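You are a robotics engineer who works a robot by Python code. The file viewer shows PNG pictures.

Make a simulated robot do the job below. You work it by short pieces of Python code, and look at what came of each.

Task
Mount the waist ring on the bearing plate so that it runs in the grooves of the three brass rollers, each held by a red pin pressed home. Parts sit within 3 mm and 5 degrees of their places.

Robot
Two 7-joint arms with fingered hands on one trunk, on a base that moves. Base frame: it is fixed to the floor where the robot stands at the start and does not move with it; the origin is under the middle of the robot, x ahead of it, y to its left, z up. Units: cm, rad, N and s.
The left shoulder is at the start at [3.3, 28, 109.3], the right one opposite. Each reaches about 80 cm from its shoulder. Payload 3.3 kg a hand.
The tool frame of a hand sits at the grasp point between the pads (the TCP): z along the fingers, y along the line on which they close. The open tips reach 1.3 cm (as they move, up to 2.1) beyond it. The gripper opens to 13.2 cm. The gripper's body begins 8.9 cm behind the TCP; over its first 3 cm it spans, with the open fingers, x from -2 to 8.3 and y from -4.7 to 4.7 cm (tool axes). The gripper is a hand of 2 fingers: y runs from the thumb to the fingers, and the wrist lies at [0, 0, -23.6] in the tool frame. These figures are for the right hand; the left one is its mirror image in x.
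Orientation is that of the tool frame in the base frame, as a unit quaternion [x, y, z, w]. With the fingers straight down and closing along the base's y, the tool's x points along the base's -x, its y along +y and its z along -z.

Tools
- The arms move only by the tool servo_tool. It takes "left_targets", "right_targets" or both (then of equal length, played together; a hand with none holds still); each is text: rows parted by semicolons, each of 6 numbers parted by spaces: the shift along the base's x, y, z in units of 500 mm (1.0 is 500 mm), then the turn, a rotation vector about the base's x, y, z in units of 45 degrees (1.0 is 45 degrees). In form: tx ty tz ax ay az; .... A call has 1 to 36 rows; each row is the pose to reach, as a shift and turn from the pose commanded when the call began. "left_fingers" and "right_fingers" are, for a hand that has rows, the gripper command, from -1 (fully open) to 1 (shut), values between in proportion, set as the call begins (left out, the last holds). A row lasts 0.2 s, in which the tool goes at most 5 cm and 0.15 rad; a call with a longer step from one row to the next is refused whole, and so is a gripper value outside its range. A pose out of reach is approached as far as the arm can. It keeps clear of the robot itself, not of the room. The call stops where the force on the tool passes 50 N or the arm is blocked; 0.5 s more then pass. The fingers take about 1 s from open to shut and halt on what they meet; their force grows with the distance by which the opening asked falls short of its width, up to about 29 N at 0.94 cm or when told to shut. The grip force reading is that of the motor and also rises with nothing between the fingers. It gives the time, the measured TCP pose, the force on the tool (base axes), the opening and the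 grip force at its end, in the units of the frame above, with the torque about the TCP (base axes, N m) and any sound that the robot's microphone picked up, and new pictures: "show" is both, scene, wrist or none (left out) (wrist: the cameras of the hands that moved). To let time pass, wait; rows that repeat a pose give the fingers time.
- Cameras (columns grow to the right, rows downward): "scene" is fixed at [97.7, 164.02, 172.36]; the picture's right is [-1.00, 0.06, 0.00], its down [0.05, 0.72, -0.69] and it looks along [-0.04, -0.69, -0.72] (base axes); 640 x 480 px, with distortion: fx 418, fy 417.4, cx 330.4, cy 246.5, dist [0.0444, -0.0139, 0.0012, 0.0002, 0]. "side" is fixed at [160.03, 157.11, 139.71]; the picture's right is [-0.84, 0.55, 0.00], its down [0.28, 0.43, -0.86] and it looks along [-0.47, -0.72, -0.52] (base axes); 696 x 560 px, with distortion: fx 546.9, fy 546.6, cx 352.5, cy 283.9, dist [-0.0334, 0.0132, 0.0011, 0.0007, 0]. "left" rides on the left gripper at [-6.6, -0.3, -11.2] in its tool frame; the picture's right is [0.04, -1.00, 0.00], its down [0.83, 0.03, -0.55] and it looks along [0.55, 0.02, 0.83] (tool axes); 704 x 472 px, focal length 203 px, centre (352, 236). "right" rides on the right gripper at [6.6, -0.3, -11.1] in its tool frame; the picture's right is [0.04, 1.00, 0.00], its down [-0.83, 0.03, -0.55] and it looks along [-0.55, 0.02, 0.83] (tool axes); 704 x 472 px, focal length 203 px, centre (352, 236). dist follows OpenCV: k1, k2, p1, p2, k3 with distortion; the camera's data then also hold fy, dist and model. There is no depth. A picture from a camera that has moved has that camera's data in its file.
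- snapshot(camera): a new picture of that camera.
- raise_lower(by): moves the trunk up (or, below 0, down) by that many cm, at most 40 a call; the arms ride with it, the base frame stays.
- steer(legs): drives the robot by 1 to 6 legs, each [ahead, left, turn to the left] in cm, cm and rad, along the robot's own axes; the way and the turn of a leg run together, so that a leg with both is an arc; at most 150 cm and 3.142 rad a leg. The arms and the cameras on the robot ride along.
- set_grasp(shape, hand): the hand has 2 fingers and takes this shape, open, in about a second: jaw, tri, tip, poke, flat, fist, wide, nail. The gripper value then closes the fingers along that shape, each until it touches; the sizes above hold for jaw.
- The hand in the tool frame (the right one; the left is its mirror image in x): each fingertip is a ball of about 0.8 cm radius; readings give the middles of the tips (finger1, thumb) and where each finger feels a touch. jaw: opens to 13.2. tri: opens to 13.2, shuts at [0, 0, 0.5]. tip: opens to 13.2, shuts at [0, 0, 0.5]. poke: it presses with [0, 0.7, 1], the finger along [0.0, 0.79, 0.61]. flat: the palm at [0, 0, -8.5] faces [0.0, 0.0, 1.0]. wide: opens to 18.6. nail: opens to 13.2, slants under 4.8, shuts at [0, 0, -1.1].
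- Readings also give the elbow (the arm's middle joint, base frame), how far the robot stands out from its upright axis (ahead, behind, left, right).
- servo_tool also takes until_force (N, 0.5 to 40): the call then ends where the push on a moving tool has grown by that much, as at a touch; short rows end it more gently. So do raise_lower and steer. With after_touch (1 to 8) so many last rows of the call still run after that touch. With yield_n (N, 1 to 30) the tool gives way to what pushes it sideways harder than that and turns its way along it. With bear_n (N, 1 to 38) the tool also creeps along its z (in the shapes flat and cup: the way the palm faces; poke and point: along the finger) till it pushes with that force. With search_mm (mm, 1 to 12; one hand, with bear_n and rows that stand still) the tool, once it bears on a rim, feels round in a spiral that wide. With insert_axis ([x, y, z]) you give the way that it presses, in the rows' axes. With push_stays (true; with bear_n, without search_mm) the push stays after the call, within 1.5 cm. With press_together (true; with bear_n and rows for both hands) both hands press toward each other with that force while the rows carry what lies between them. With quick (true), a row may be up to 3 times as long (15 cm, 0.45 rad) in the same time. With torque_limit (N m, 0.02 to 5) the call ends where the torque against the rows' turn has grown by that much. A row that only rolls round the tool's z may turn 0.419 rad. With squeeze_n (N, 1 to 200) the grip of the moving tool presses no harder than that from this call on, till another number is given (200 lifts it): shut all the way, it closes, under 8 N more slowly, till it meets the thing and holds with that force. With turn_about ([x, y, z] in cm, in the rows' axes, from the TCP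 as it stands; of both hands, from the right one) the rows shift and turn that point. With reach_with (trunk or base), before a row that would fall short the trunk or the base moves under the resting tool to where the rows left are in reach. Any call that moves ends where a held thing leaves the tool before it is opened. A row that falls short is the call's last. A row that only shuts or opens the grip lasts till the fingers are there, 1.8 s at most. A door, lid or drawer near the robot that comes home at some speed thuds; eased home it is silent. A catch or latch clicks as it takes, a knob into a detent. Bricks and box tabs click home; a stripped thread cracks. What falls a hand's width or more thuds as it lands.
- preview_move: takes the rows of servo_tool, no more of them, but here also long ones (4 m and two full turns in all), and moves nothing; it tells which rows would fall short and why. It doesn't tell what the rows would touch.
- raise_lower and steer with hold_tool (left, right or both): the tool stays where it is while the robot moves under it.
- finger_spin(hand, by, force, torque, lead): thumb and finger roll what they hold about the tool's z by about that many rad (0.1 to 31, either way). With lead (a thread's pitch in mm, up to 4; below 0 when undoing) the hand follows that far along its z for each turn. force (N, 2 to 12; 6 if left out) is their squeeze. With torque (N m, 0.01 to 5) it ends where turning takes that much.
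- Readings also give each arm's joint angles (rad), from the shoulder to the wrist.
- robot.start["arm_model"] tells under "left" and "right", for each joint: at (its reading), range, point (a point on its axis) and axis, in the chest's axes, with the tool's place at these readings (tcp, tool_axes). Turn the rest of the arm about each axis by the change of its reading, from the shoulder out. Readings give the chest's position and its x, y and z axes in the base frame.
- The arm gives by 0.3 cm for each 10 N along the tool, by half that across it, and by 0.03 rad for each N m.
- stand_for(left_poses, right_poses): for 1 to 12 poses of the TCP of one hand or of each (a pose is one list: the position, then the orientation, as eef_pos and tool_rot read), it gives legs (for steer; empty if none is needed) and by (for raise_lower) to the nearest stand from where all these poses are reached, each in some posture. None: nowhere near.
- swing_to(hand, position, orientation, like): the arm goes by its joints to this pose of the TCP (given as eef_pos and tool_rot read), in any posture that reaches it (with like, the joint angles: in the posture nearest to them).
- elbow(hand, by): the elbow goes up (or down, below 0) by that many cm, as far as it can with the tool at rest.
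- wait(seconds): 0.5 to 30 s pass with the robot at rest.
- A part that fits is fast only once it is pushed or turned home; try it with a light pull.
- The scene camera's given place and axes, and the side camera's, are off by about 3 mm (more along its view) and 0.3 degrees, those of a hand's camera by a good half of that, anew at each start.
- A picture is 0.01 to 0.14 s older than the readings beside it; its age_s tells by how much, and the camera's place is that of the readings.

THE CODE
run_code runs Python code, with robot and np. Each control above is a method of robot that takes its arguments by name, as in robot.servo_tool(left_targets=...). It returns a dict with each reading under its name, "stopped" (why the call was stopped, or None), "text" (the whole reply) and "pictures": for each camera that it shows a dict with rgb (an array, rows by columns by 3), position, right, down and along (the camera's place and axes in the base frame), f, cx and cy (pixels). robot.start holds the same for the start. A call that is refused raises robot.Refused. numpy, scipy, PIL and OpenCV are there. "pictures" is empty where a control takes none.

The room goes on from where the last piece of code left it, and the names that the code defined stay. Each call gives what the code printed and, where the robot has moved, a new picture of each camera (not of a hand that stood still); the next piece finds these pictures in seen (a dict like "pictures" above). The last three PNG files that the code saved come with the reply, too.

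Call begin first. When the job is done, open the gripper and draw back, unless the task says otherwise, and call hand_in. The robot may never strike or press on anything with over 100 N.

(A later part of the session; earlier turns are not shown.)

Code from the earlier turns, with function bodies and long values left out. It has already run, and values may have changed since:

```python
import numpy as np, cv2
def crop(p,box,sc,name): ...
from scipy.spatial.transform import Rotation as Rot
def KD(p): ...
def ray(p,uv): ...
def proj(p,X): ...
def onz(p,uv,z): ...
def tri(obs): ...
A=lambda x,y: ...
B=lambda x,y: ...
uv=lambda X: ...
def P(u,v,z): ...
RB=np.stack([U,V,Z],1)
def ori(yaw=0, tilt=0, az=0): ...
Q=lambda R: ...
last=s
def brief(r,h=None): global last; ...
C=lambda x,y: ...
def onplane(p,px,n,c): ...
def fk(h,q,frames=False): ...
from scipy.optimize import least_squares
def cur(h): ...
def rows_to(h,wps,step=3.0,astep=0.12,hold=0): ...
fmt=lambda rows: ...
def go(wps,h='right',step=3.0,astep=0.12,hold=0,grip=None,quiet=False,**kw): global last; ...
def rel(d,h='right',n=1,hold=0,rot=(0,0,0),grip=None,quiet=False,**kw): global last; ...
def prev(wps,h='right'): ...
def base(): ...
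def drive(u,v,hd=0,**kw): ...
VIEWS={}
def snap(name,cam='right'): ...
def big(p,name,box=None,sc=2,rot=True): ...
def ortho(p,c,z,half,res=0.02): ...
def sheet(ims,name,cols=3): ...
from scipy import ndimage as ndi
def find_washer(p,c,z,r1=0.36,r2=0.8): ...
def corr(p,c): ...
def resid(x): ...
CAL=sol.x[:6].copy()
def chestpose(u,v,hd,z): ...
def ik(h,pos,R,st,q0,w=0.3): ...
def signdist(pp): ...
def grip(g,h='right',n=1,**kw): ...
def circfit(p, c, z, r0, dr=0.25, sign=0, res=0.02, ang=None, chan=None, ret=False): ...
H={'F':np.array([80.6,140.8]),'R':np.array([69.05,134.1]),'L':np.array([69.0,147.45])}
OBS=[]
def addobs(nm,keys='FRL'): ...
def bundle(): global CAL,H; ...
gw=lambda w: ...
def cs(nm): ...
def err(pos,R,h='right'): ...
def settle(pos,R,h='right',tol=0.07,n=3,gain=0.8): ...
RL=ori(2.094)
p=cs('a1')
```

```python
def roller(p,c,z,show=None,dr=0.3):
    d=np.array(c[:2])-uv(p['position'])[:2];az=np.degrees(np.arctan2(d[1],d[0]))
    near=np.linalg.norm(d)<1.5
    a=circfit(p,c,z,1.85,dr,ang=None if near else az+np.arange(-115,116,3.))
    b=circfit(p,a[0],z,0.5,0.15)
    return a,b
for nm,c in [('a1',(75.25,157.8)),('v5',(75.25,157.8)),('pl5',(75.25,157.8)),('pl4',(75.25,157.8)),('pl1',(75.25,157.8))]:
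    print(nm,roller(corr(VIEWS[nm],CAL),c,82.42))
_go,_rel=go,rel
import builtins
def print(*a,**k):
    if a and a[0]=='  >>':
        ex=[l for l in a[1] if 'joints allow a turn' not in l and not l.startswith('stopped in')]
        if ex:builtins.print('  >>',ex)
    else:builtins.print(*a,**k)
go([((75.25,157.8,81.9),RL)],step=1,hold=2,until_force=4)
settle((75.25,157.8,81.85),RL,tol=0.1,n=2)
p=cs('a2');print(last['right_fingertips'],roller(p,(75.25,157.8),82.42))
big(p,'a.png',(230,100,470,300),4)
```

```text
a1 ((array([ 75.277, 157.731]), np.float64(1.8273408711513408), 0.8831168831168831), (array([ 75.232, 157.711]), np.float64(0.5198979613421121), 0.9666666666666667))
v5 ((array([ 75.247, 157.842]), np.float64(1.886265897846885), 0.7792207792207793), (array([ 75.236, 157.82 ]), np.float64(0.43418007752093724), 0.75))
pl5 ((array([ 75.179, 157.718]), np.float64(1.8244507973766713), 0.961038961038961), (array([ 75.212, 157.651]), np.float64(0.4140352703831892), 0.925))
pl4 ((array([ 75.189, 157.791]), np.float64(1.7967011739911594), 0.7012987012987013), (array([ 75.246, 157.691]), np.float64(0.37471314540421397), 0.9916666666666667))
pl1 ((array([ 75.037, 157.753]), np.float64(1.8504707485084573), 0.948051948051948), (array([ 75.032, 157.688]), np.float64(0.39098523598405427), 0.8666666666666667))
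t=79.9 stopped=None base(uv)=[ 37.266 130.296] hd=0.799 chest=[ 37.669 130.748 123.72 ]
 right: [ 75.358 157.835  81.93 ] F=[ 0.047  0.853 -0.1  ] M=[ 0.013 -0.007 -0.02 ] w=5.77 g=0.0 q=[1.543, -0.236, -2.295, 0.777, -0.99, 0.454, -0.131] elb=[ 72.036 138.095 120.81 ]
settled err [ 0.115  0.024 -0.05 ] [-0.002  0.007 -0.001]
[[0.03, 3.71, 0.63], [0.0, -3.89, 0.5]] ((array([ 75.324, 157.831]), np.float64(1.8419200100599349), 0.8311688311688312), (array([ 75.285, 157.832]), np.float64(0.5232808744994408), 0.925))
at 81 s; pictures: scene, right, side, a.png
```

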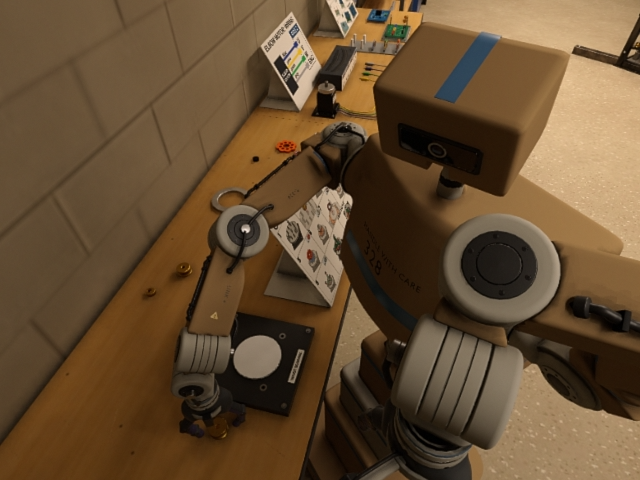

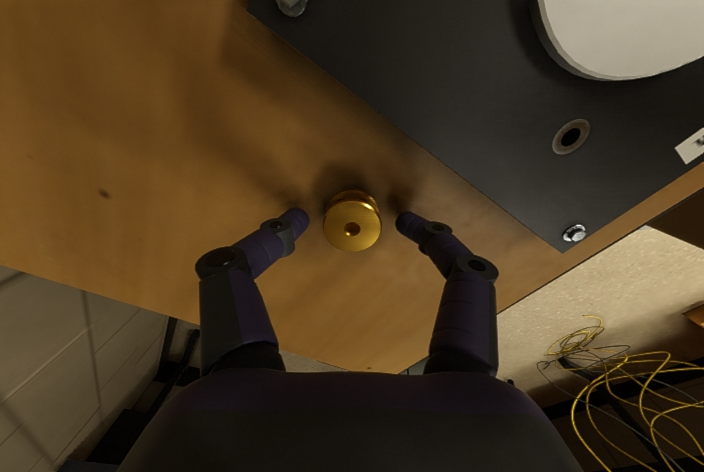

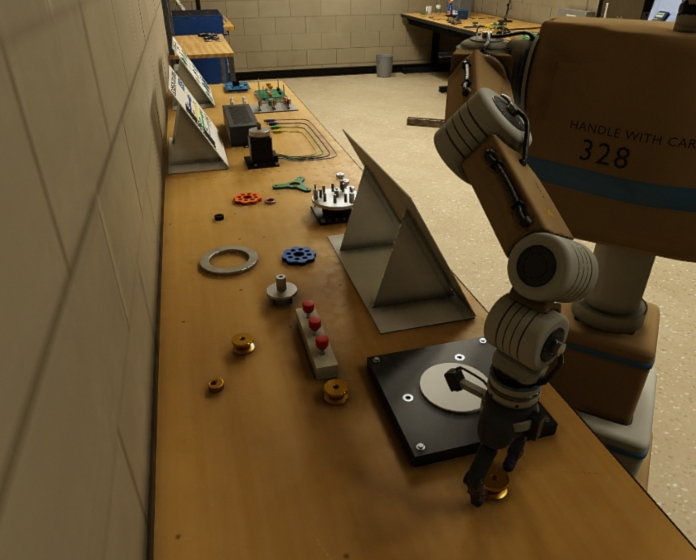

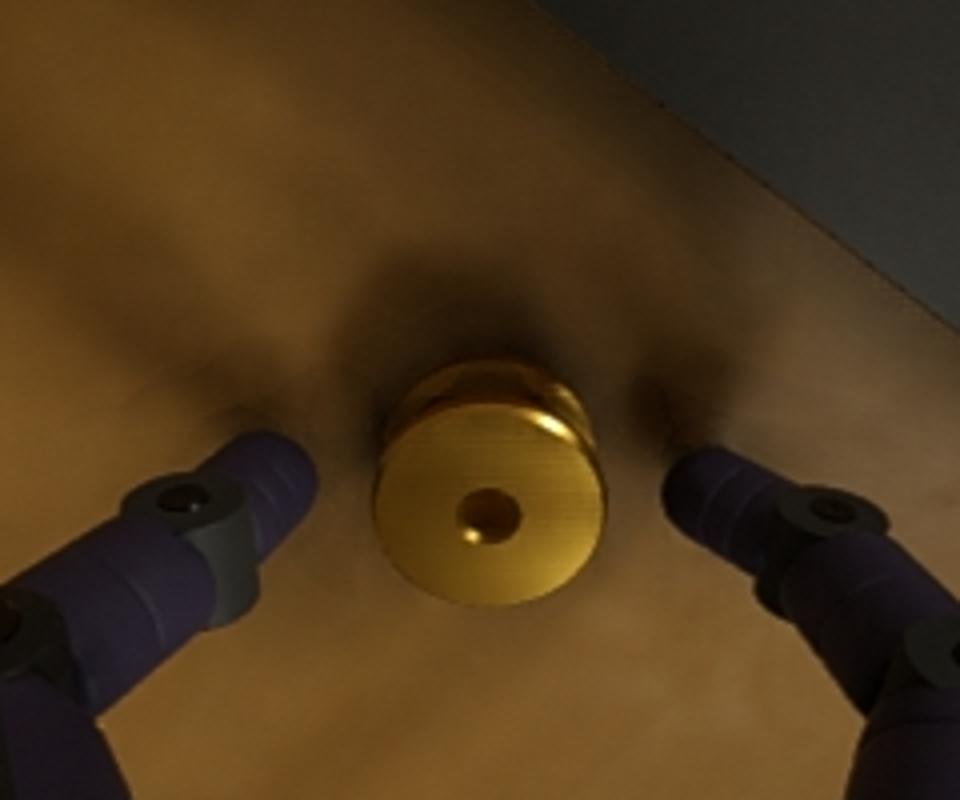

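```python
r=grip(1,squeeze_n=14);print(r['text'])
p=cs('a3');print(roller(p,(75.25,157.8),82.42));big(p,'a.png',(270,150,440,290),6)
rel((0,0,4.5),n=5,hold=2);print(last['right_fingertips'])
p=cs('a4');big(p,'b.png',(270,150,440,290),6)
```

```text
t=83.2 stopped=None base(uv)=[ 37.266 130.296] hd=0.799 chest=[ 37.679 130.751 123.72 ]
 right: [ 75.132 157.786  81.85 ] F=[ 0.18  -0.572  0.1  ] M=[-0.038  0.02   0.04 ] w=2.91 g=13.9 q=[1.546, -0.229, -2.285, 0.803, -0.993, 0.428, -0.12] elb=[ 72.316 138.204 120.81 ]
time_s: 83.2
left_eef_pos: [88.87, 151.51, 122.86]
left_tool_rot: [-0.244, 0.97, -0.001, 0.0]
left_contact_force: [-0.3, -1.2, -0.3]
left_mean force: [0.15, 0.1, -0.01]
left_moment: [0.0, 0.01, 0.0]
left_width: 13.18
left_grasp_force: 0.1
left_shape: jaw
left_fingertips: [[0.01, 7.34, 0.54], [0.0, -7.47, 0.5]]
left_joint angles: [2.84, 0.469, -2.201, 1.819, -1.468, 1.037, -2.107]
left_elbow: [66.97, 153.07, 149.14]
right_eef_pos: [118.93, 128.05, 81.85]
right_tool_rot: [0.78, -0.625, 0.002, -0.001]
right_contact_force: [0.0, -0.6, 0.1]
right_mean force: [0.32, -0.06, -0.02]
right_moment: [-0.03, 0.03, 0.04]
right_width: 2.91
right_grasp_force: 13.9
right_shape: jaw
right_fingertips: [[0.01, 1.98, 0.5], [-0.08, -2.24, 0.27]]
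right_touch: [[0.11, 1.8, 0.38], [-0.07, -1.9, -0.14]]
right_joint angles: [1.546, -0.229, -2.285, 0.803, -0.993, 0.428, -0.12]
right_elbow: [110.38, 110.21, 120.81]
right joints allow a turn about the tool's z of: [1.571, -3.142]
trunk travel left (down, up): [-52.1, 24.0]
robot x, y, heading: [74.57, 113.16, 0.495]
stands out: [52.8, 29.4, 46.4, 34.1]
chest position: [75.1, 113.47, 123.72]
chest axes: [[0.8811, 0.4726, -0.0195], [-0.4727, 0.8812, -0.0011], [0.0167, 0.0102, 0.9998]]
((array([ 75.106, 157.993]), np.float64(1.860758893994034), 0.974025974025974), (array([ 75.088, 157.997]), np.float64(0.5304709931708207), 0.9))
t=84.8 stopped=None base(uv)=[ 37.266 130.296] hd=0.799 chest=[ 37.688 130.754 123.72 ]
 right: [ 75.122 157.919  86.57 ] F=[-0.155  0.161 -0.9  ] M=[ 0.051  0.005 -0.01 ] w=2.87 g=13.8 q=[1.66, -0.19, -2.211, 0.906, -1.066, 0.447, -0.108] elb=[ 73.227 137.808 123.97 ]
[[0.08, 1.99, 0.51], [-0.02, -2.1, 0.29]]
at 85 s; pictures: scene, right, side, a.png, b.png
```

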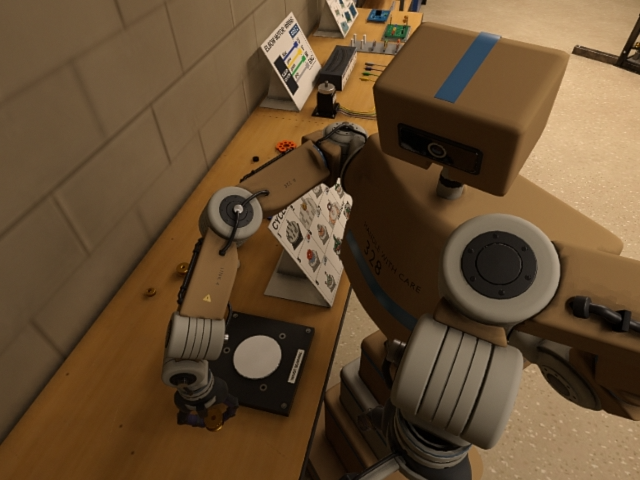

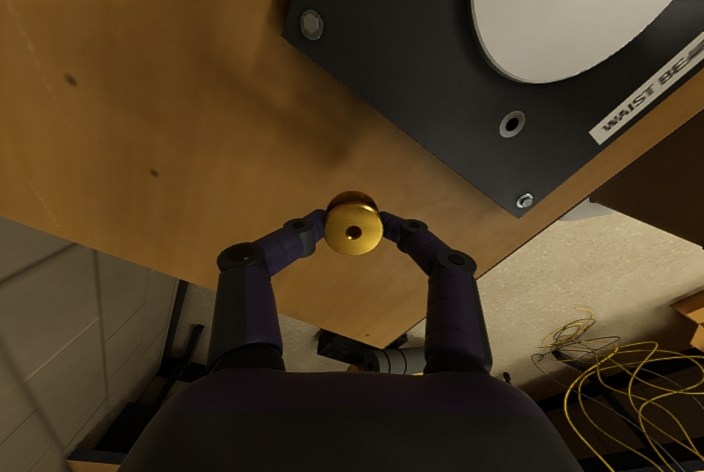

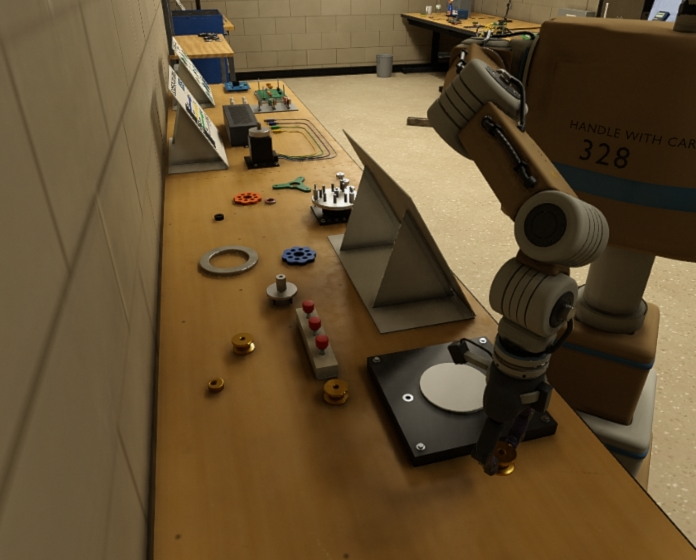

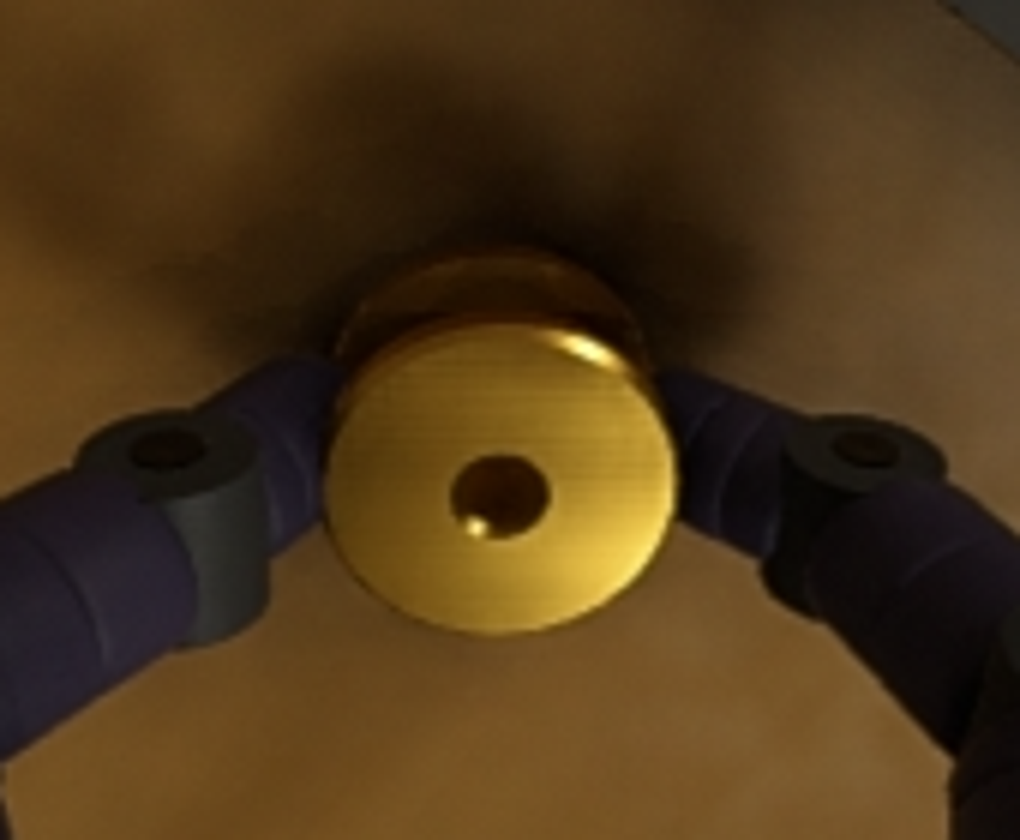

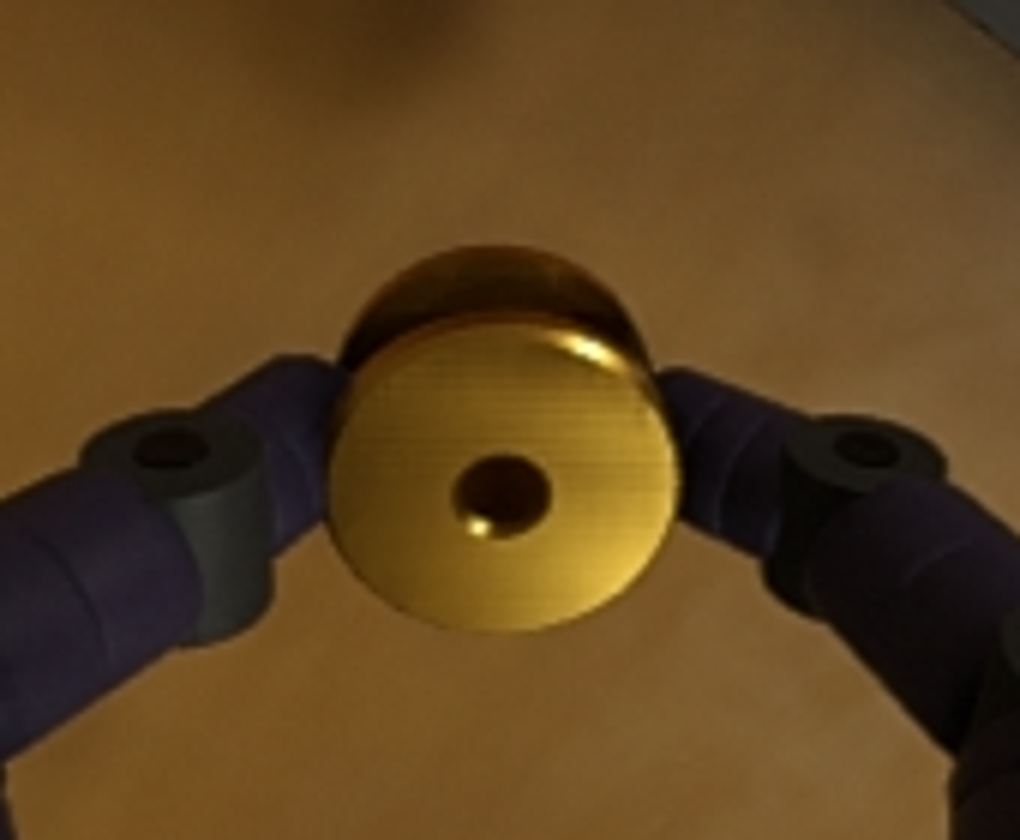

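```python
def intool(p,X):
    t,R=p['tcp'];return (RB.T@R).T@(np.array(X)-t)
p=corr(VIEWS['a3'],CAL);rc=roller(p,(75.1,158),82.42);off=intool(p,np.r_[rc[1][0],82.42]);print(off)
tgt=np.r_[H['L'],82.3+2.2]-(RB.T@RL)@off;print(tgt)
go([((73,154,88.5),RL),((tgt[0],tgt[1],88.5),RL)],hold=2)
def padfit(p,z=82.95,c=(72.87,140.73)):
    a=np.arange(0,360,2.);X=np.array([P(c[0]+5.6*np.cos(t),c[1]+5.6*np.sin(t),z) for t in np.radians(a)]);px=proj(p,X)
    ok=(px[:,1]>6)&(px[:,1]<330)&(px[:,0]>6)&(px[:,0]<698)
    return circfit(p,c,z,5.52,0.3,sign=-1,ang=a[ok])
def holefit(p,k,z=82.3):
    x,sc=find_washer(p,H[k],z);return circfit(p,x,z,0.79,0.12,sign=-1)
p=cs('a5');pf=padfit(p);hf=holefit(p,'L');print(pf,hf,hf[0]-pf[0],H['L']-sum(H.values())/3)
print('hole r',circfit(p,hf[0],82.3,0.36,0.12,sign=1))
big(p,'a.png',(200,0,500,300),4)
```

```text
Traceback (most recent call last):
  File "code22", line 4, in <module>
    p=corr(VIEWS['a3'],CAL);rc=roller(p,(75.1,158),82.42);off=intool(p,np.r_[rc[1][0],82.42]);print(off)
                                                                                              ~~~~~^^^^^
  File "code20", line 13, in print
    if a and a[0]=='  >>':
             ^^^^^^^^^^^^
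ValueError: The truth value of an array with more than one element is ambiguous. Use a.any() or a.all()
at 85 s; pictures: none, as the robot has not moved
```

```python
def print(*a,**k):
    if a and isinstance(a[0],str) and a[0]=='  >>':
        ex=[l for l in a[1] if 'joints allow a turn' not in l and not l.startswith('stopped in')]
        if ex:builtins.print('  >>',ex)
    else:builtins.print(*a,**k)
np.set_printoptions(legacy='1.25')
print(off)
tgt=np.r_[H['L'],82.3+2.2]-(RB.T@RL)@off;print(tgt)
go([((73,154,88.5),RL),((tgt[0],tgt[1],88.5),RL)],hold=2)
def padfit(p,z=82.95,c=(72.87,140.73)):
    a=np.arange(0,360,2.);X=np.array([P(c[0]+5.6*np.cos(t),c[1]+5.6*np.sin(t),z) for t in np.radians(a)]);px=proj(p,X)
    ok=(px[:,1]>6)&(px[:,1]<330)&(px[:,0]>6)&(px[:,0]<698)
    return circfit(p,c,z,5.52,0.3,sign=-1,ang=a[ok])
def holefit(p,k,z=82.3):
    x,sc=find_washer(p,H[k],z);return circfit(p,x,z,0.79,0.12,sign=-1)
p=cs('a5');pf=padfit(p);hf=holefit(p,'L');print(pf,hf,hf[0]-pf[0],H['L']-sum(H.values())/3)
print('hole r',circfit(p,hf[0],82.3,0.36,0.12,sign=1))
big(p,'a.png',(200,0,500,300),4)
```

```text
[-0.205 -0.07  -0.57 ]
[ 68.965 147.306  83.93 ]
t=86.4 stopped=None base(uv)=[ 37.266 130.296] hd=0.799 chest=[ 37.8   130.799 123.88 ]
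 right: [ 69.232 147.298  88.63 ] F=[ 0.041  0.537 -1.1  ] M=[-0.063  0.001  0.   ] w=2.84 g=14.3 q=[1.712, 0.145, -1.944, 1.772, -1.197, 0.049, 0.326] elb=[ 80.578 131.951 126.51 ]
(array([ 72.823, 140.712]), 5.513562300848127, 1.0) (array([ 68.953, 147.403]), 0.7311829468247, 0.5916666666666667) [-3.87  6.69] [-3.945  6.79 ]
hole r (array([ 69.023, 147.452]), 0.3625660796044748, 0.625)
at 86 s; pictures: scene, right, side, a.png
```

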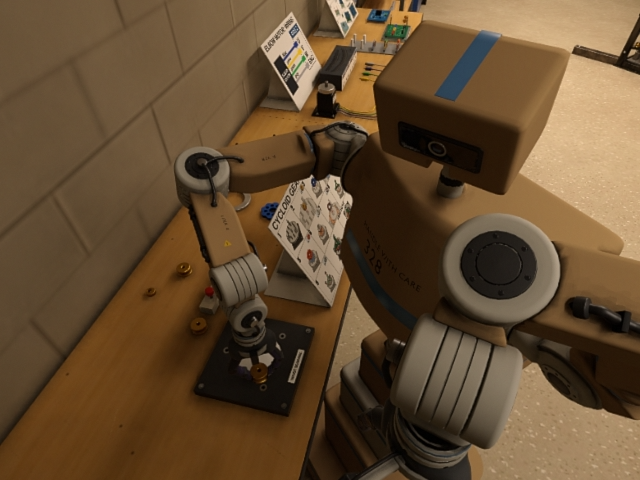

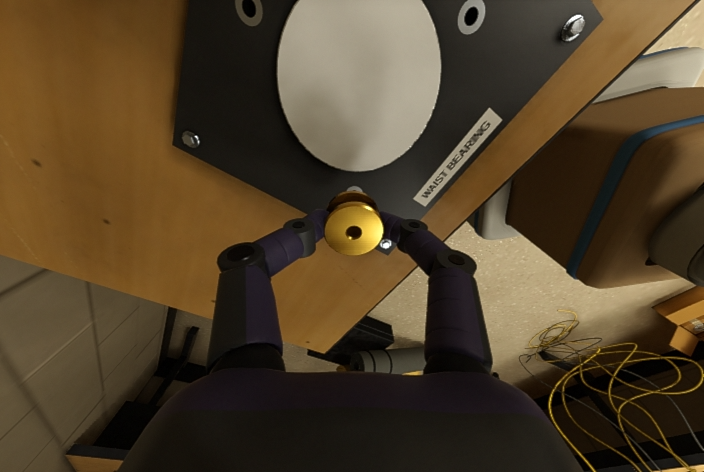

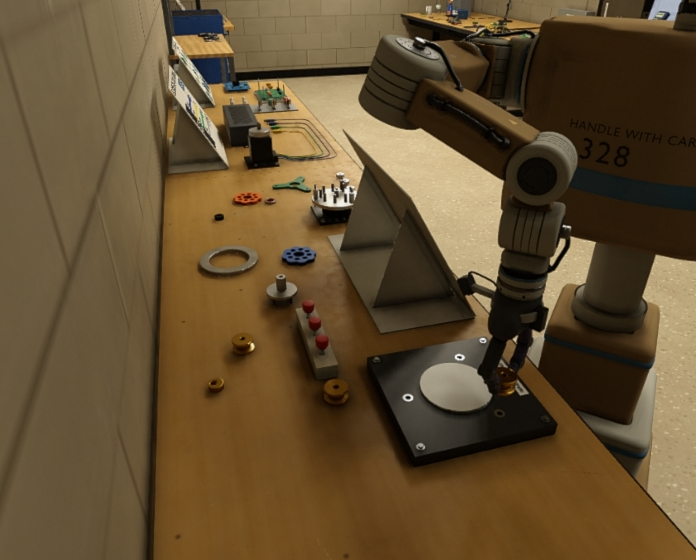

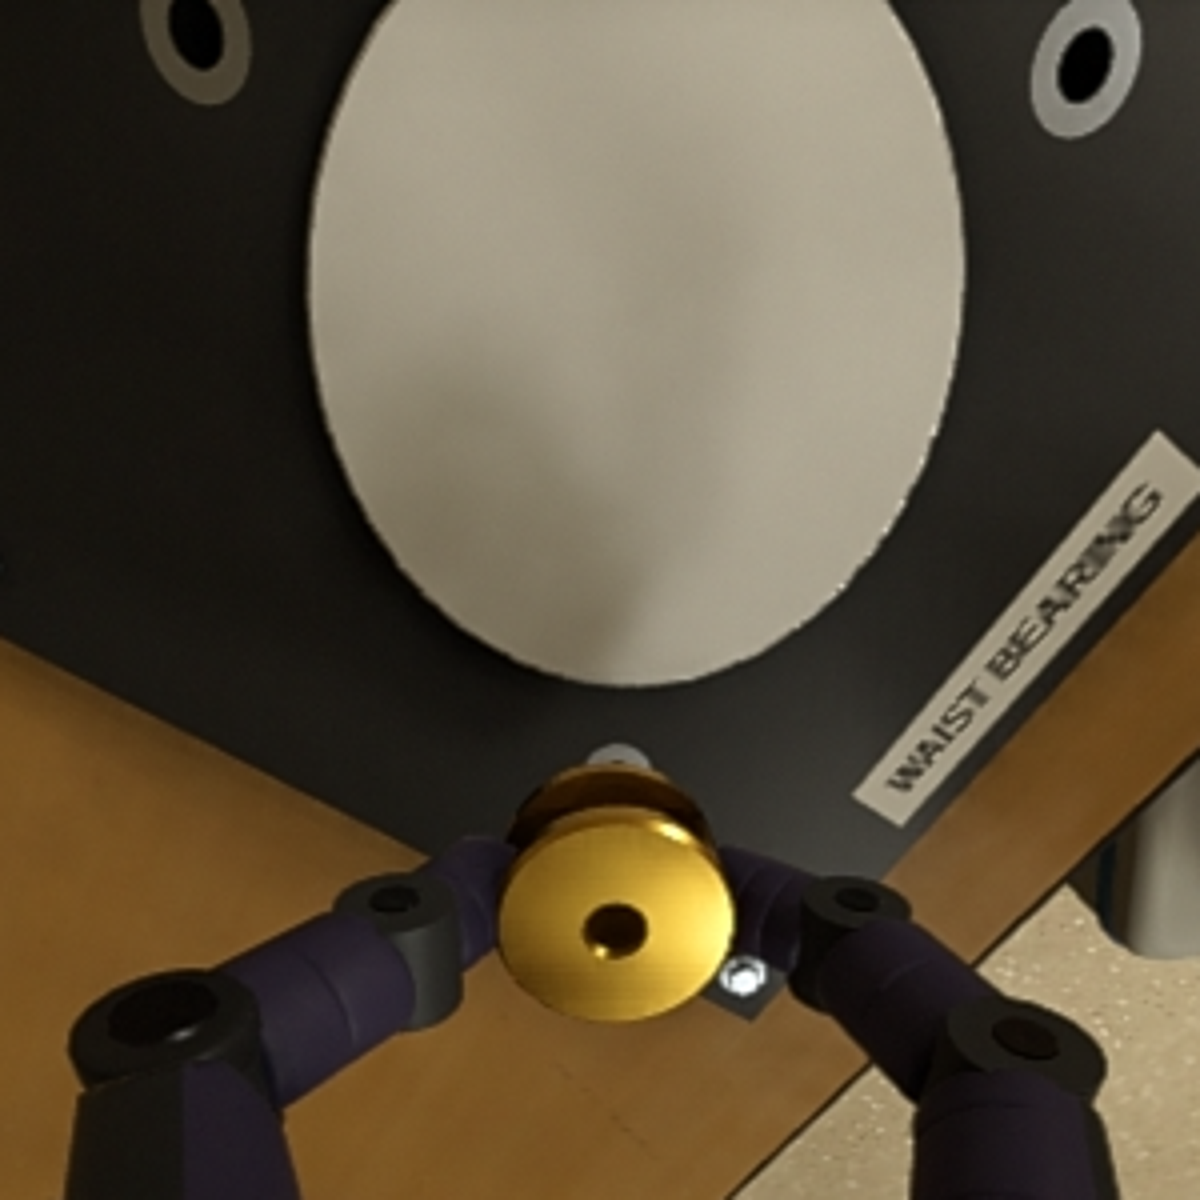

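```python
CC=sum(H.values())/3;RP=5.52
def fix(p):
    c,r,q=padfit(p);cam=uv(p['position']);k=RP/r
    new=np.r_[CC+(cam[:2]-c)*k,82.95+(cam[2]-82.95)*k];d=new-cam
    o=dict(p);o['position']=RB@new;o['tcp']=(p['tcp'][0]+d,p['tcp'][1]);o['d']=d;o['q']=q
    return o
def held_roller(nm,k,z=None):
    p=fix(cs(nm));t,R=p['tcp'];X=t+(RB.T@R)@off
    zz=X[2] if z is None else z
    a,b=roller(p,X[:2],zz)
    print(nm,'fix',p['d'],round(p['q'],2),'z',round(zz,2),'outer',a[0]-H[k],round(a[1],3),round(a[2],2),'bore',b[0]-H[k],round(b[1],3),round(b[2],2))
    return p,(a[0]+b[0])/2-H[k]
go([((tgt[0],tgt[1],84.35),RL)],step=1,hold=2,until_force=3)
for i in range(3):
    p,e=held_roller('a6','L')
    if np.linalg.norm(e)<0.04:break
    rel((-e[0],-e[1],0),hold=2)
big(p,'a.png',(200,0,500,300),4)
```

```text
t=88.8 stopped=None base(uv)=[ 37.266 130.296] hd=0.799 chest=[ 37.784 130.784 123.88 ]
 right: [ 68.933 147.214  84.13 ] F=[-0.417 -0.341 -1.7  ] M=[ 0.028 -0.023  0.01 ] w=2.84 g=13.8 q=[1.606, 0.12, -2.002, 1.7, -1.136, -0.04, 0.269] elb=[ 79.79 132.49 123.42]
a6 fix [ 0.063 -0.061  0.187] 1.0 z 84.89 outer [-0.087 -0.192] 1.834 0.95 bore [-0.097 -0.219] 0.515 0.9
t=89.5 stopped=None base(uv)=[ 37.266 130.296] hd=0.799 chest=[ 37.793 130.787 123.88 ]
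 right: [ 68.949 147.565  84.16 ] F=[ 0.804  0.776 -1.2  ] M=[-0.038 -0.012 -0.02 ] w=2.84 g=13.8 q=[1.607, 0.117, -2.0, 1.688, -1.136, -0.033, 0.262] elb=[ 79.92  132.509 123.55 ]
a6 fix [0.039 0.095 0.097] 1.0 z 84.83 outer [-0.062  0.125] 1.849 0.91 bore [-0.072  0.095] 0.52 0.9
t=90.2 stopped=None base(uv)=[ 37.266 130.296] hd=0.799 chest=[ 37.793 130.787 123.88 ]
 right: [ 69.103 147.341  84.31 ] F=[ 0.733  0.335 -1.7  ] M=[0.041 0.002 0.02 ] w=2.84 g=13.8 q=[1.607, 0.122, -2.002, 1.691, -1.134, -0.035, 0.26] elb=[ 80.243 132.516 123.32 ]
a6 fix [ 0.102 -0.07   0.09 ] 0.98 z 84.97 outer [ 0.137 -0.041] 1.826 0.91 bore [ 0.127 -0.075] 0.514 0.9
t=90.9 stopped=None base(uv)=[ 37.266 130.296] hd=0.799 chest=[ 37.784 130.784 123.88 ]
 right: [ 68.917 147.366  84.18 ] F=[ 0.327  0.627 -1.4  ] M=[-0.019  0.026  0.01 ] w=2.84 g=14.3 q=[1.606, 0.119, -2.0, 1.695, -1.136, -0.038, 0.267] elb=[ 79.954 132.468 122.99 ]
at 91 s; pictures: scene, right, side, a.png
```

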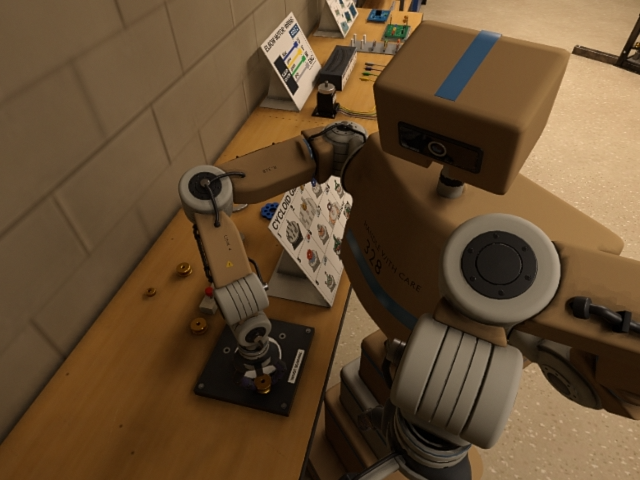

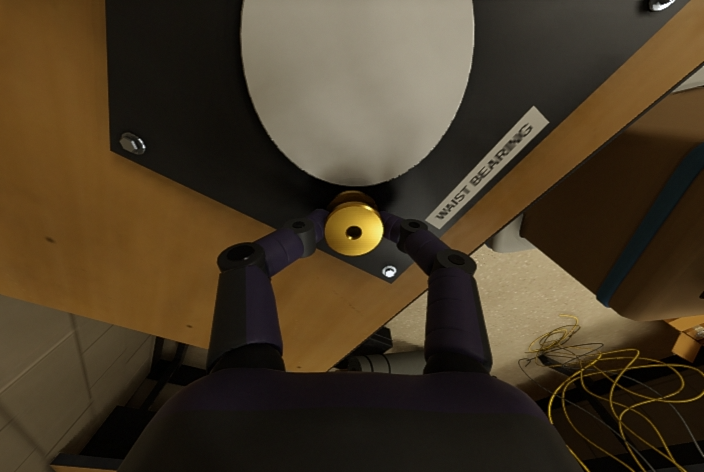

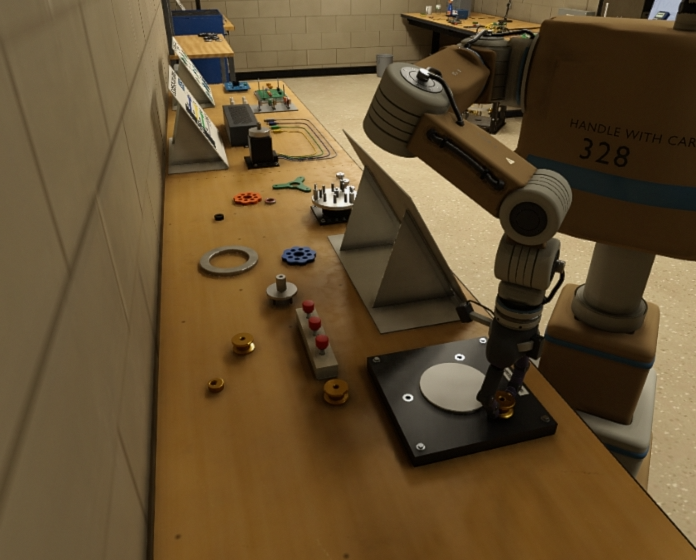

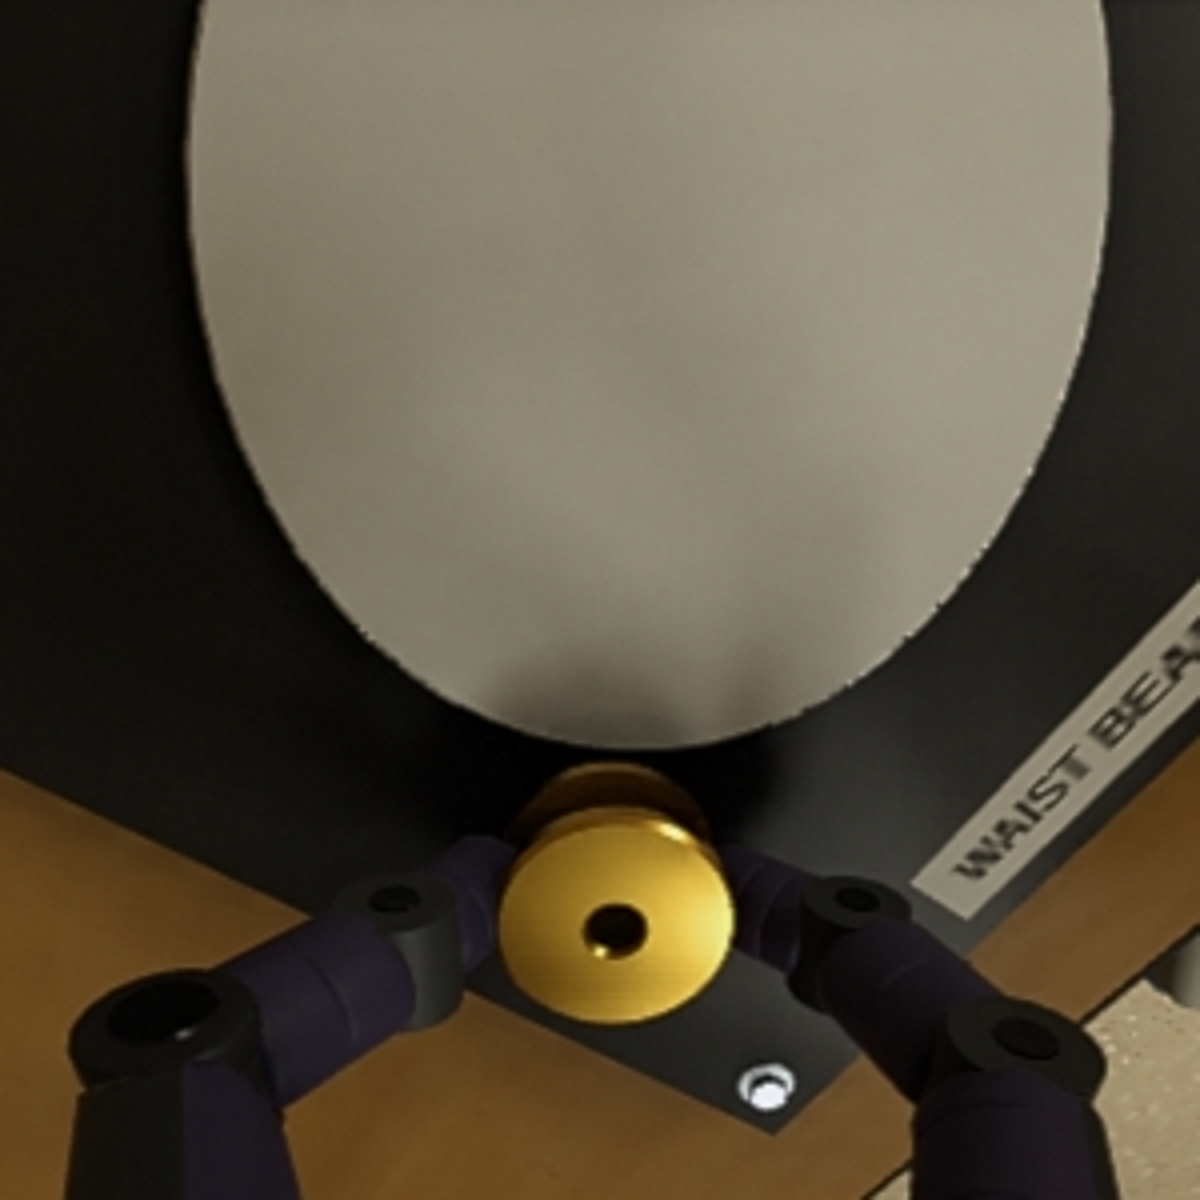

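```python
def mf(r,h='right'):
    k=h+'_mean force'
    return uv(np.array(r[k])) if k in r else None
p,e=held_roller('a6','L')
r=rel((-0.5*e[0],-0.5*e[1],-0.8),n=8,until_force=2.5)
r=robot.wait(seconds=0.5);brief(r,'right');print(mf(r))
p,e=held_roller('a7','L');p,e=held_roller('a7','L',84.5)
big(p,'a.png',(270,150,440,290),6)
```

```text
a6 fix [0.102 0.045 0.098] 1.0 z 84.85 outer [-0.134 -0.048] 1.83 0.88 bore [-0.144 -0.089] 0.517 0.9
t=92.5 stopped=stopped in row 5 (right hand): the force on the tool changed by as much as was asked; the commanded pose now lies on the row's line, as far along as the tool got base(uv)=[ 37.266 130.296] hd=0.799 chest=[ 37.793 130.787 123.88 ]
 right: [ 68.985 147.283  83.8  ] F=[ 0.166  0.471 -1.7  ] M=[-0.006  0.019  0.03 ] w=2.82 g=14.1 q=[1.599, 0.119, -2.004, 1.689, -1.133, -0.044, 0.262] elb=[ 79.928 132.386 123.35 ]
t=93.0 stopped=None base(uv)=[ 37.266 130.296] hd=0.799 chest=[ 37.784 130.784 123.88 ]
 right: [ 68.944 147.281  83.8  ] F=[ 0.161  0.155 -0.4  ] M=[0.007 0.013 0.01 ] w=2.82 g=14.3 q=[1.599, 0.119, -2.004, 1.691, -1.133, -0.044, 0.262] elb=[ 80.111 132.202 123.09 ]
[-0.2    0.304 -1.   ]
a7 fix [-0.011 -0.083  0.117] 0.99 z 84.49 outer [-0.13  -0.065] 1.853 0.96 bore [-0.137 -0.098] 0.521 0.89
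a7 fix [-0.012 -0.083  0.117] 0.99 z 84.5 outer [-0.125 -0.074] 1.853 0.95 bore [-0.133 -0.104] 0.521 0.89
at 93 s; pictures: scene, side, a.png
```

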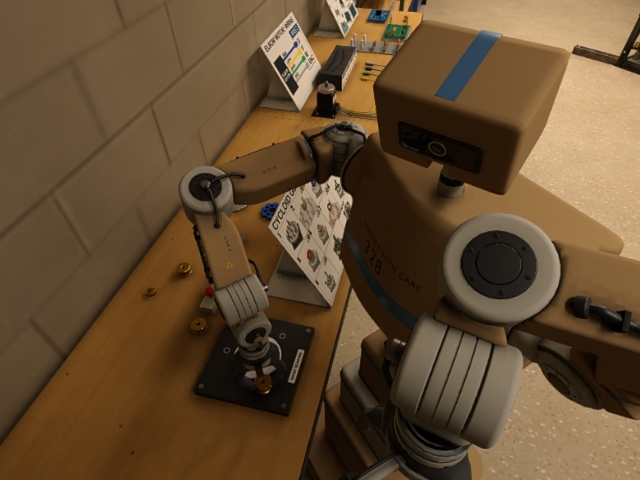

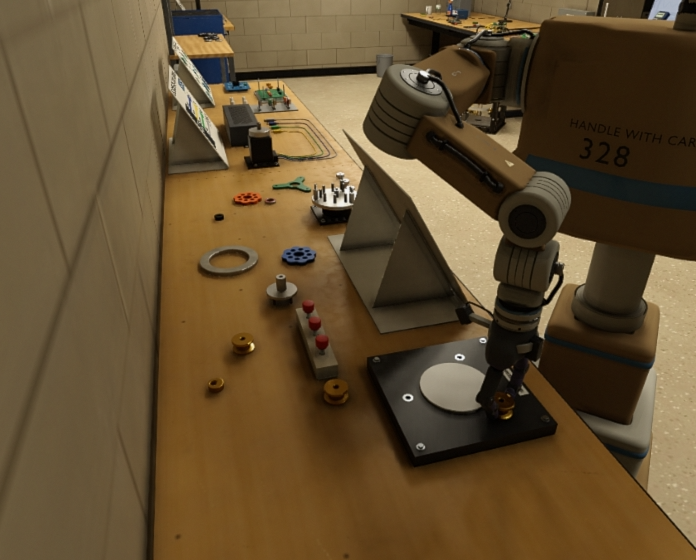

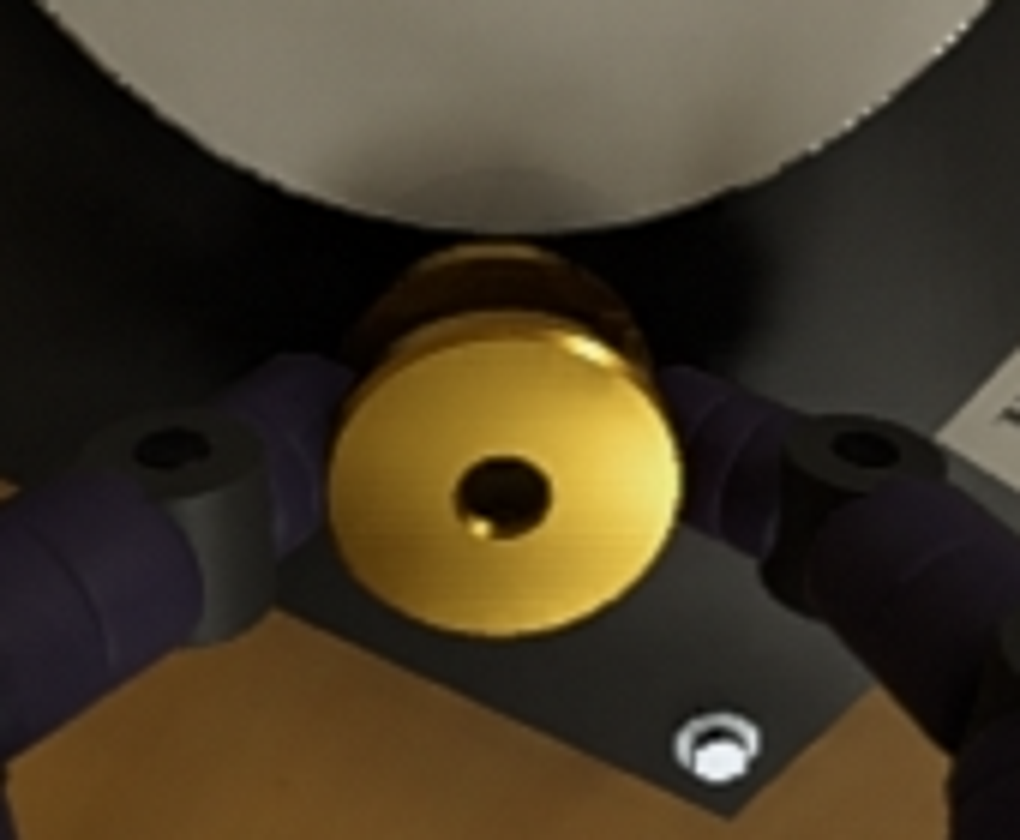

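```python
r=rel((0.07,0.05,-0.15),n=2,hold=3);print(mf(r))
for i in range(4):
    p,e=held_roller('a7','L',84.5)
    if np.linalg.norm(e)<0.04:break
    r=rel((-0.6*e[0],-0.6*e[1],0),n=2,hold=3);print(mf(r))
big(p,'a.png',(270,150,440,290),6)
```

```text
t=94.1 stopped=None base(uv)=[ 37.266 130.296] hd=0.799 chest=[ 37.688 130.754 123.92 ]
 right: [ 68.944 147.312  83.88 ] F=[-0.428 -0.973  3.6  ] M=[-0.097  0.043  0.01 ] w=2.82 g=14.3 q=[1.597, 0.112, -2.005, 1.677, -1.134, -0.038, 0.257] elb=[ 79.898 132.848 123.2  ]
[-0.511 -1.544  3.54 ]
a7 fix [0.009 0.157 0.007] 1.0 z 84.5 outer [-0.13   0.011] 1.845 0.99 bore [-0.141 -0.02 ] 0.517 0.88
t=95.2 stopped=None base(uv)=[ 37.266 130.296] hd=0.799 chest=[ 37.685 130.763 123.92 ]
 right: [ 68.951 147.325  83.88 ] F=[-0.655 -1.254  3.9  ] M=[-0.087  0.109  0.   ] w=2.8 g=14.6 q=[1.597, 0.11, -2.005, 1.672, -1.134, -0.031, 0.251] elb=[ 79.733 132.671 123.16 ]
[-0.776 -1.334  3.09 ]
a7 fix [-0.018  0.096  0.12 ] 1.0 z 84.5 outer [-0.123  0.016] 1.843 0.95 bore [-0.135 -0.011] 0.516 0.88
t=96.3 stopped=None base(uv)=[ 37.263 130.306] hd=0.799 chest=[ 37.696 130.798 123.91 ]
 right: [ 69.169 147.466  83.82 ] F=[0.047 0.853 1.2  ] M=[-0.041 -0.002 -0.02 ] w=2.8 g=14.0 q=[1.599, 0.115, -2.005, 1.672, -1.134, -0.033, 0.248] elb=[ 79.878 132.444 123.13 ]
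[-1.272 -0.189  1.45 ]
a7 fix [-0.118 -0.039  0.046] 1.0 z 84.5 outer [0.075 0.053] 1.847 0.97 bore [0.064 0.025] 0.516 0.88
t=97.4 stopped=None base(uv)=[ 37.266 130.296] hd=0.799 chest=[ 37.705 130.801 123.91 ]
 right: [ 69.172 147.457  83.82 ] F=[-1.289  0.434  1.6  ] M=[-0.018  0.057 -0.01 ] w=2.8 g=14.5 q=[1.599, 0.115, -2.005, 1.672, -1.134, -0.033, 0.25] elb=[ 79.878 132.444 123.13 ]
[-0.775  0.365  1.51 ]
a7 fix [-0.116 -0.048  0.044] 1.0 z 84.5 outer [0.082 0.04 ] 1.848 0.94 bore [0.072 0.015] 0.517 0.88
t=98.5 stopped=None base(uv)=[ 37.266 130.296] hd=0.799 chest=[ 37.715 130.804 123.92 ]
 right: [ 69.028 147.412  83.73 ] F=[1.001 1.153 3.5  ] M=[-0.074  0.103  0.   ] w=2.79 g=14.0 q=[1.597, 0.113, -2.004, 1.679, -1.136, -0.038, 0.255] elb=[ 79.794 132.344 123.04 ]
[0.993 0.878 3.18 ]
at 99 s; pictures: scene, side, a.png
```

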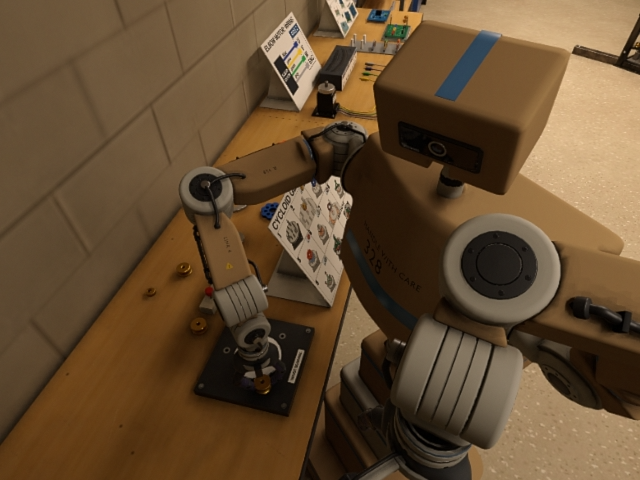

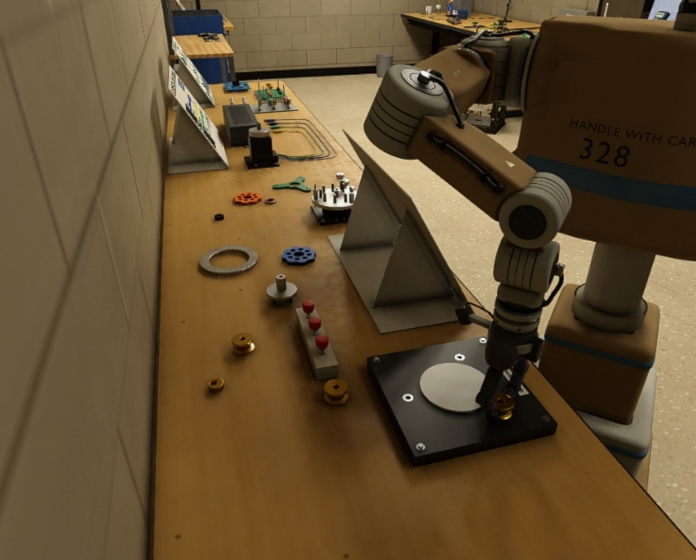

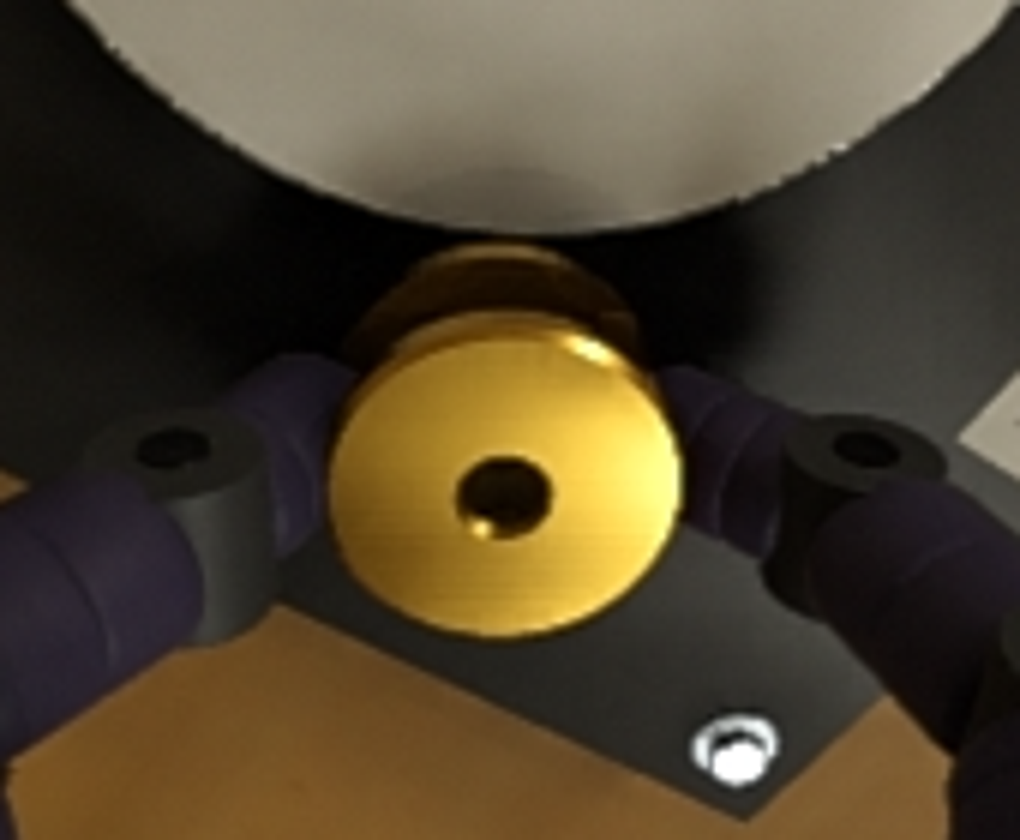

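```python
p,e=held_roller('a7','L',84.5)
if np.linalg.norm(e)<0.08:
    grip(gw(3.6));p,e=held_roller('a8','L',84.5)
    grip(gw(6.0));p,e=held_roller('a8','L',84.5)
    rel((0,0,3.0),n=4,hold=1)
    # camera straight over the hole
    def cam_over(xy,z,R):
        return np.r_[np.array(xy)-((RB.T@R)@np.array([6.8,-0.3,-11.4]))[:2],z]
    t=cam_over(H['L'],86.8,RL);go([(t,RL)],hold=3)
    p=cs('a9');print(uv(p['position']),H['L']);px=proj(p,P(*H['L'],84.5))[0].astype(int)
    sheet([np.clip(ortho(p,H['L'],84.5,2.4,0.008)*1.8,0,255).astype(np.uint8)],'a.png',1)
```

```text
a7 fix [-0.015  0.196  0.18 ] 1.0 z 84.5 outer [-0.016 -0.016] 1.846 0.94 bore [-0.021 -0.047] 0.522 0.89
t=99.9 stopped=None base(uv)=[ 37.266 130.296] hd=0.799 chest=[ 37.727 130.797 123.91 ]
 right: [ 69.025 147.421  83.74 ] F=[-0.507 -0.054 -0.7  ] M=[0.019 0.006 0.01 ] w=3.49 g=0.0 q=[1.597, 0.113, -2.004, 1.679, -1.136, -0.037, 0.255] elb=[ 79.794 132.344 123.04 ]
a8 fix [-0.021  0.195  0.171] 1.0 z 84.5 outer [ 0.073 -0.033] 1.845 0.97 bore [ 0.076 -0.036] 0.526 0.95
t=100.7 stopped=None base(uv)=[ 37.266 130.296] hd=0.799 chest=[ 37.718 130.794 123.91 ]
 right: [ 69.032 147.434  83.75 ] F=[-0.09   0.286  0.5  ] M=[ 0.001  0.032 -0.01 ] w=5.94 g=0.1 q=[1.597, 0.113, -2.004, 1.679, -1.136, -0.038, 0.255] elb=[ 79.794 132.344 123.04 ]
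a8 fix [-0.013  0.194  0.176] 0.99 z 84.5 outer [ 0.088 -0.043] 1.854 0.99 bore [ 0.08  -0.041] 0.527 0.95
t=102.1 stopped=None base(uv)=[ 37.266 130.296] hd=0.799 chest=[ 37.727 130.797 123.91 ]
 right: [ 68.916 147.471  86.77 ] F=[-0.221  0.036 -0.9  ] M=[-0.013  0.007 -0.03 ] w=5.94 g=0.0 q=[1.66, 0.127, -1.955, 1.733, -1.187, 0.009, 0.295] elb=[ 80.079 132.171 125.   ]
t=103.4 stopped=None base(uv)=[ 37.266 130.296] hd=0.799 chest=[ 37.712 130.813 123.91 ]
 right: [ 65.231 153.2    86.74 ] F=[-0.279 -1.45   0.1  ] M=[ 0.014  0.057 -0.02 ] w=5.94 g=0.0 q=[1.637, -0.101, -1.943, 1.44, -1.201, 0.094, 0.25] elb=[ 74.915 136.703 124.39 ]
[ 68.985 147.351  98.191] [ 68.923 147.518]
at 103 s; pictures: scene, right, side, a.png
```

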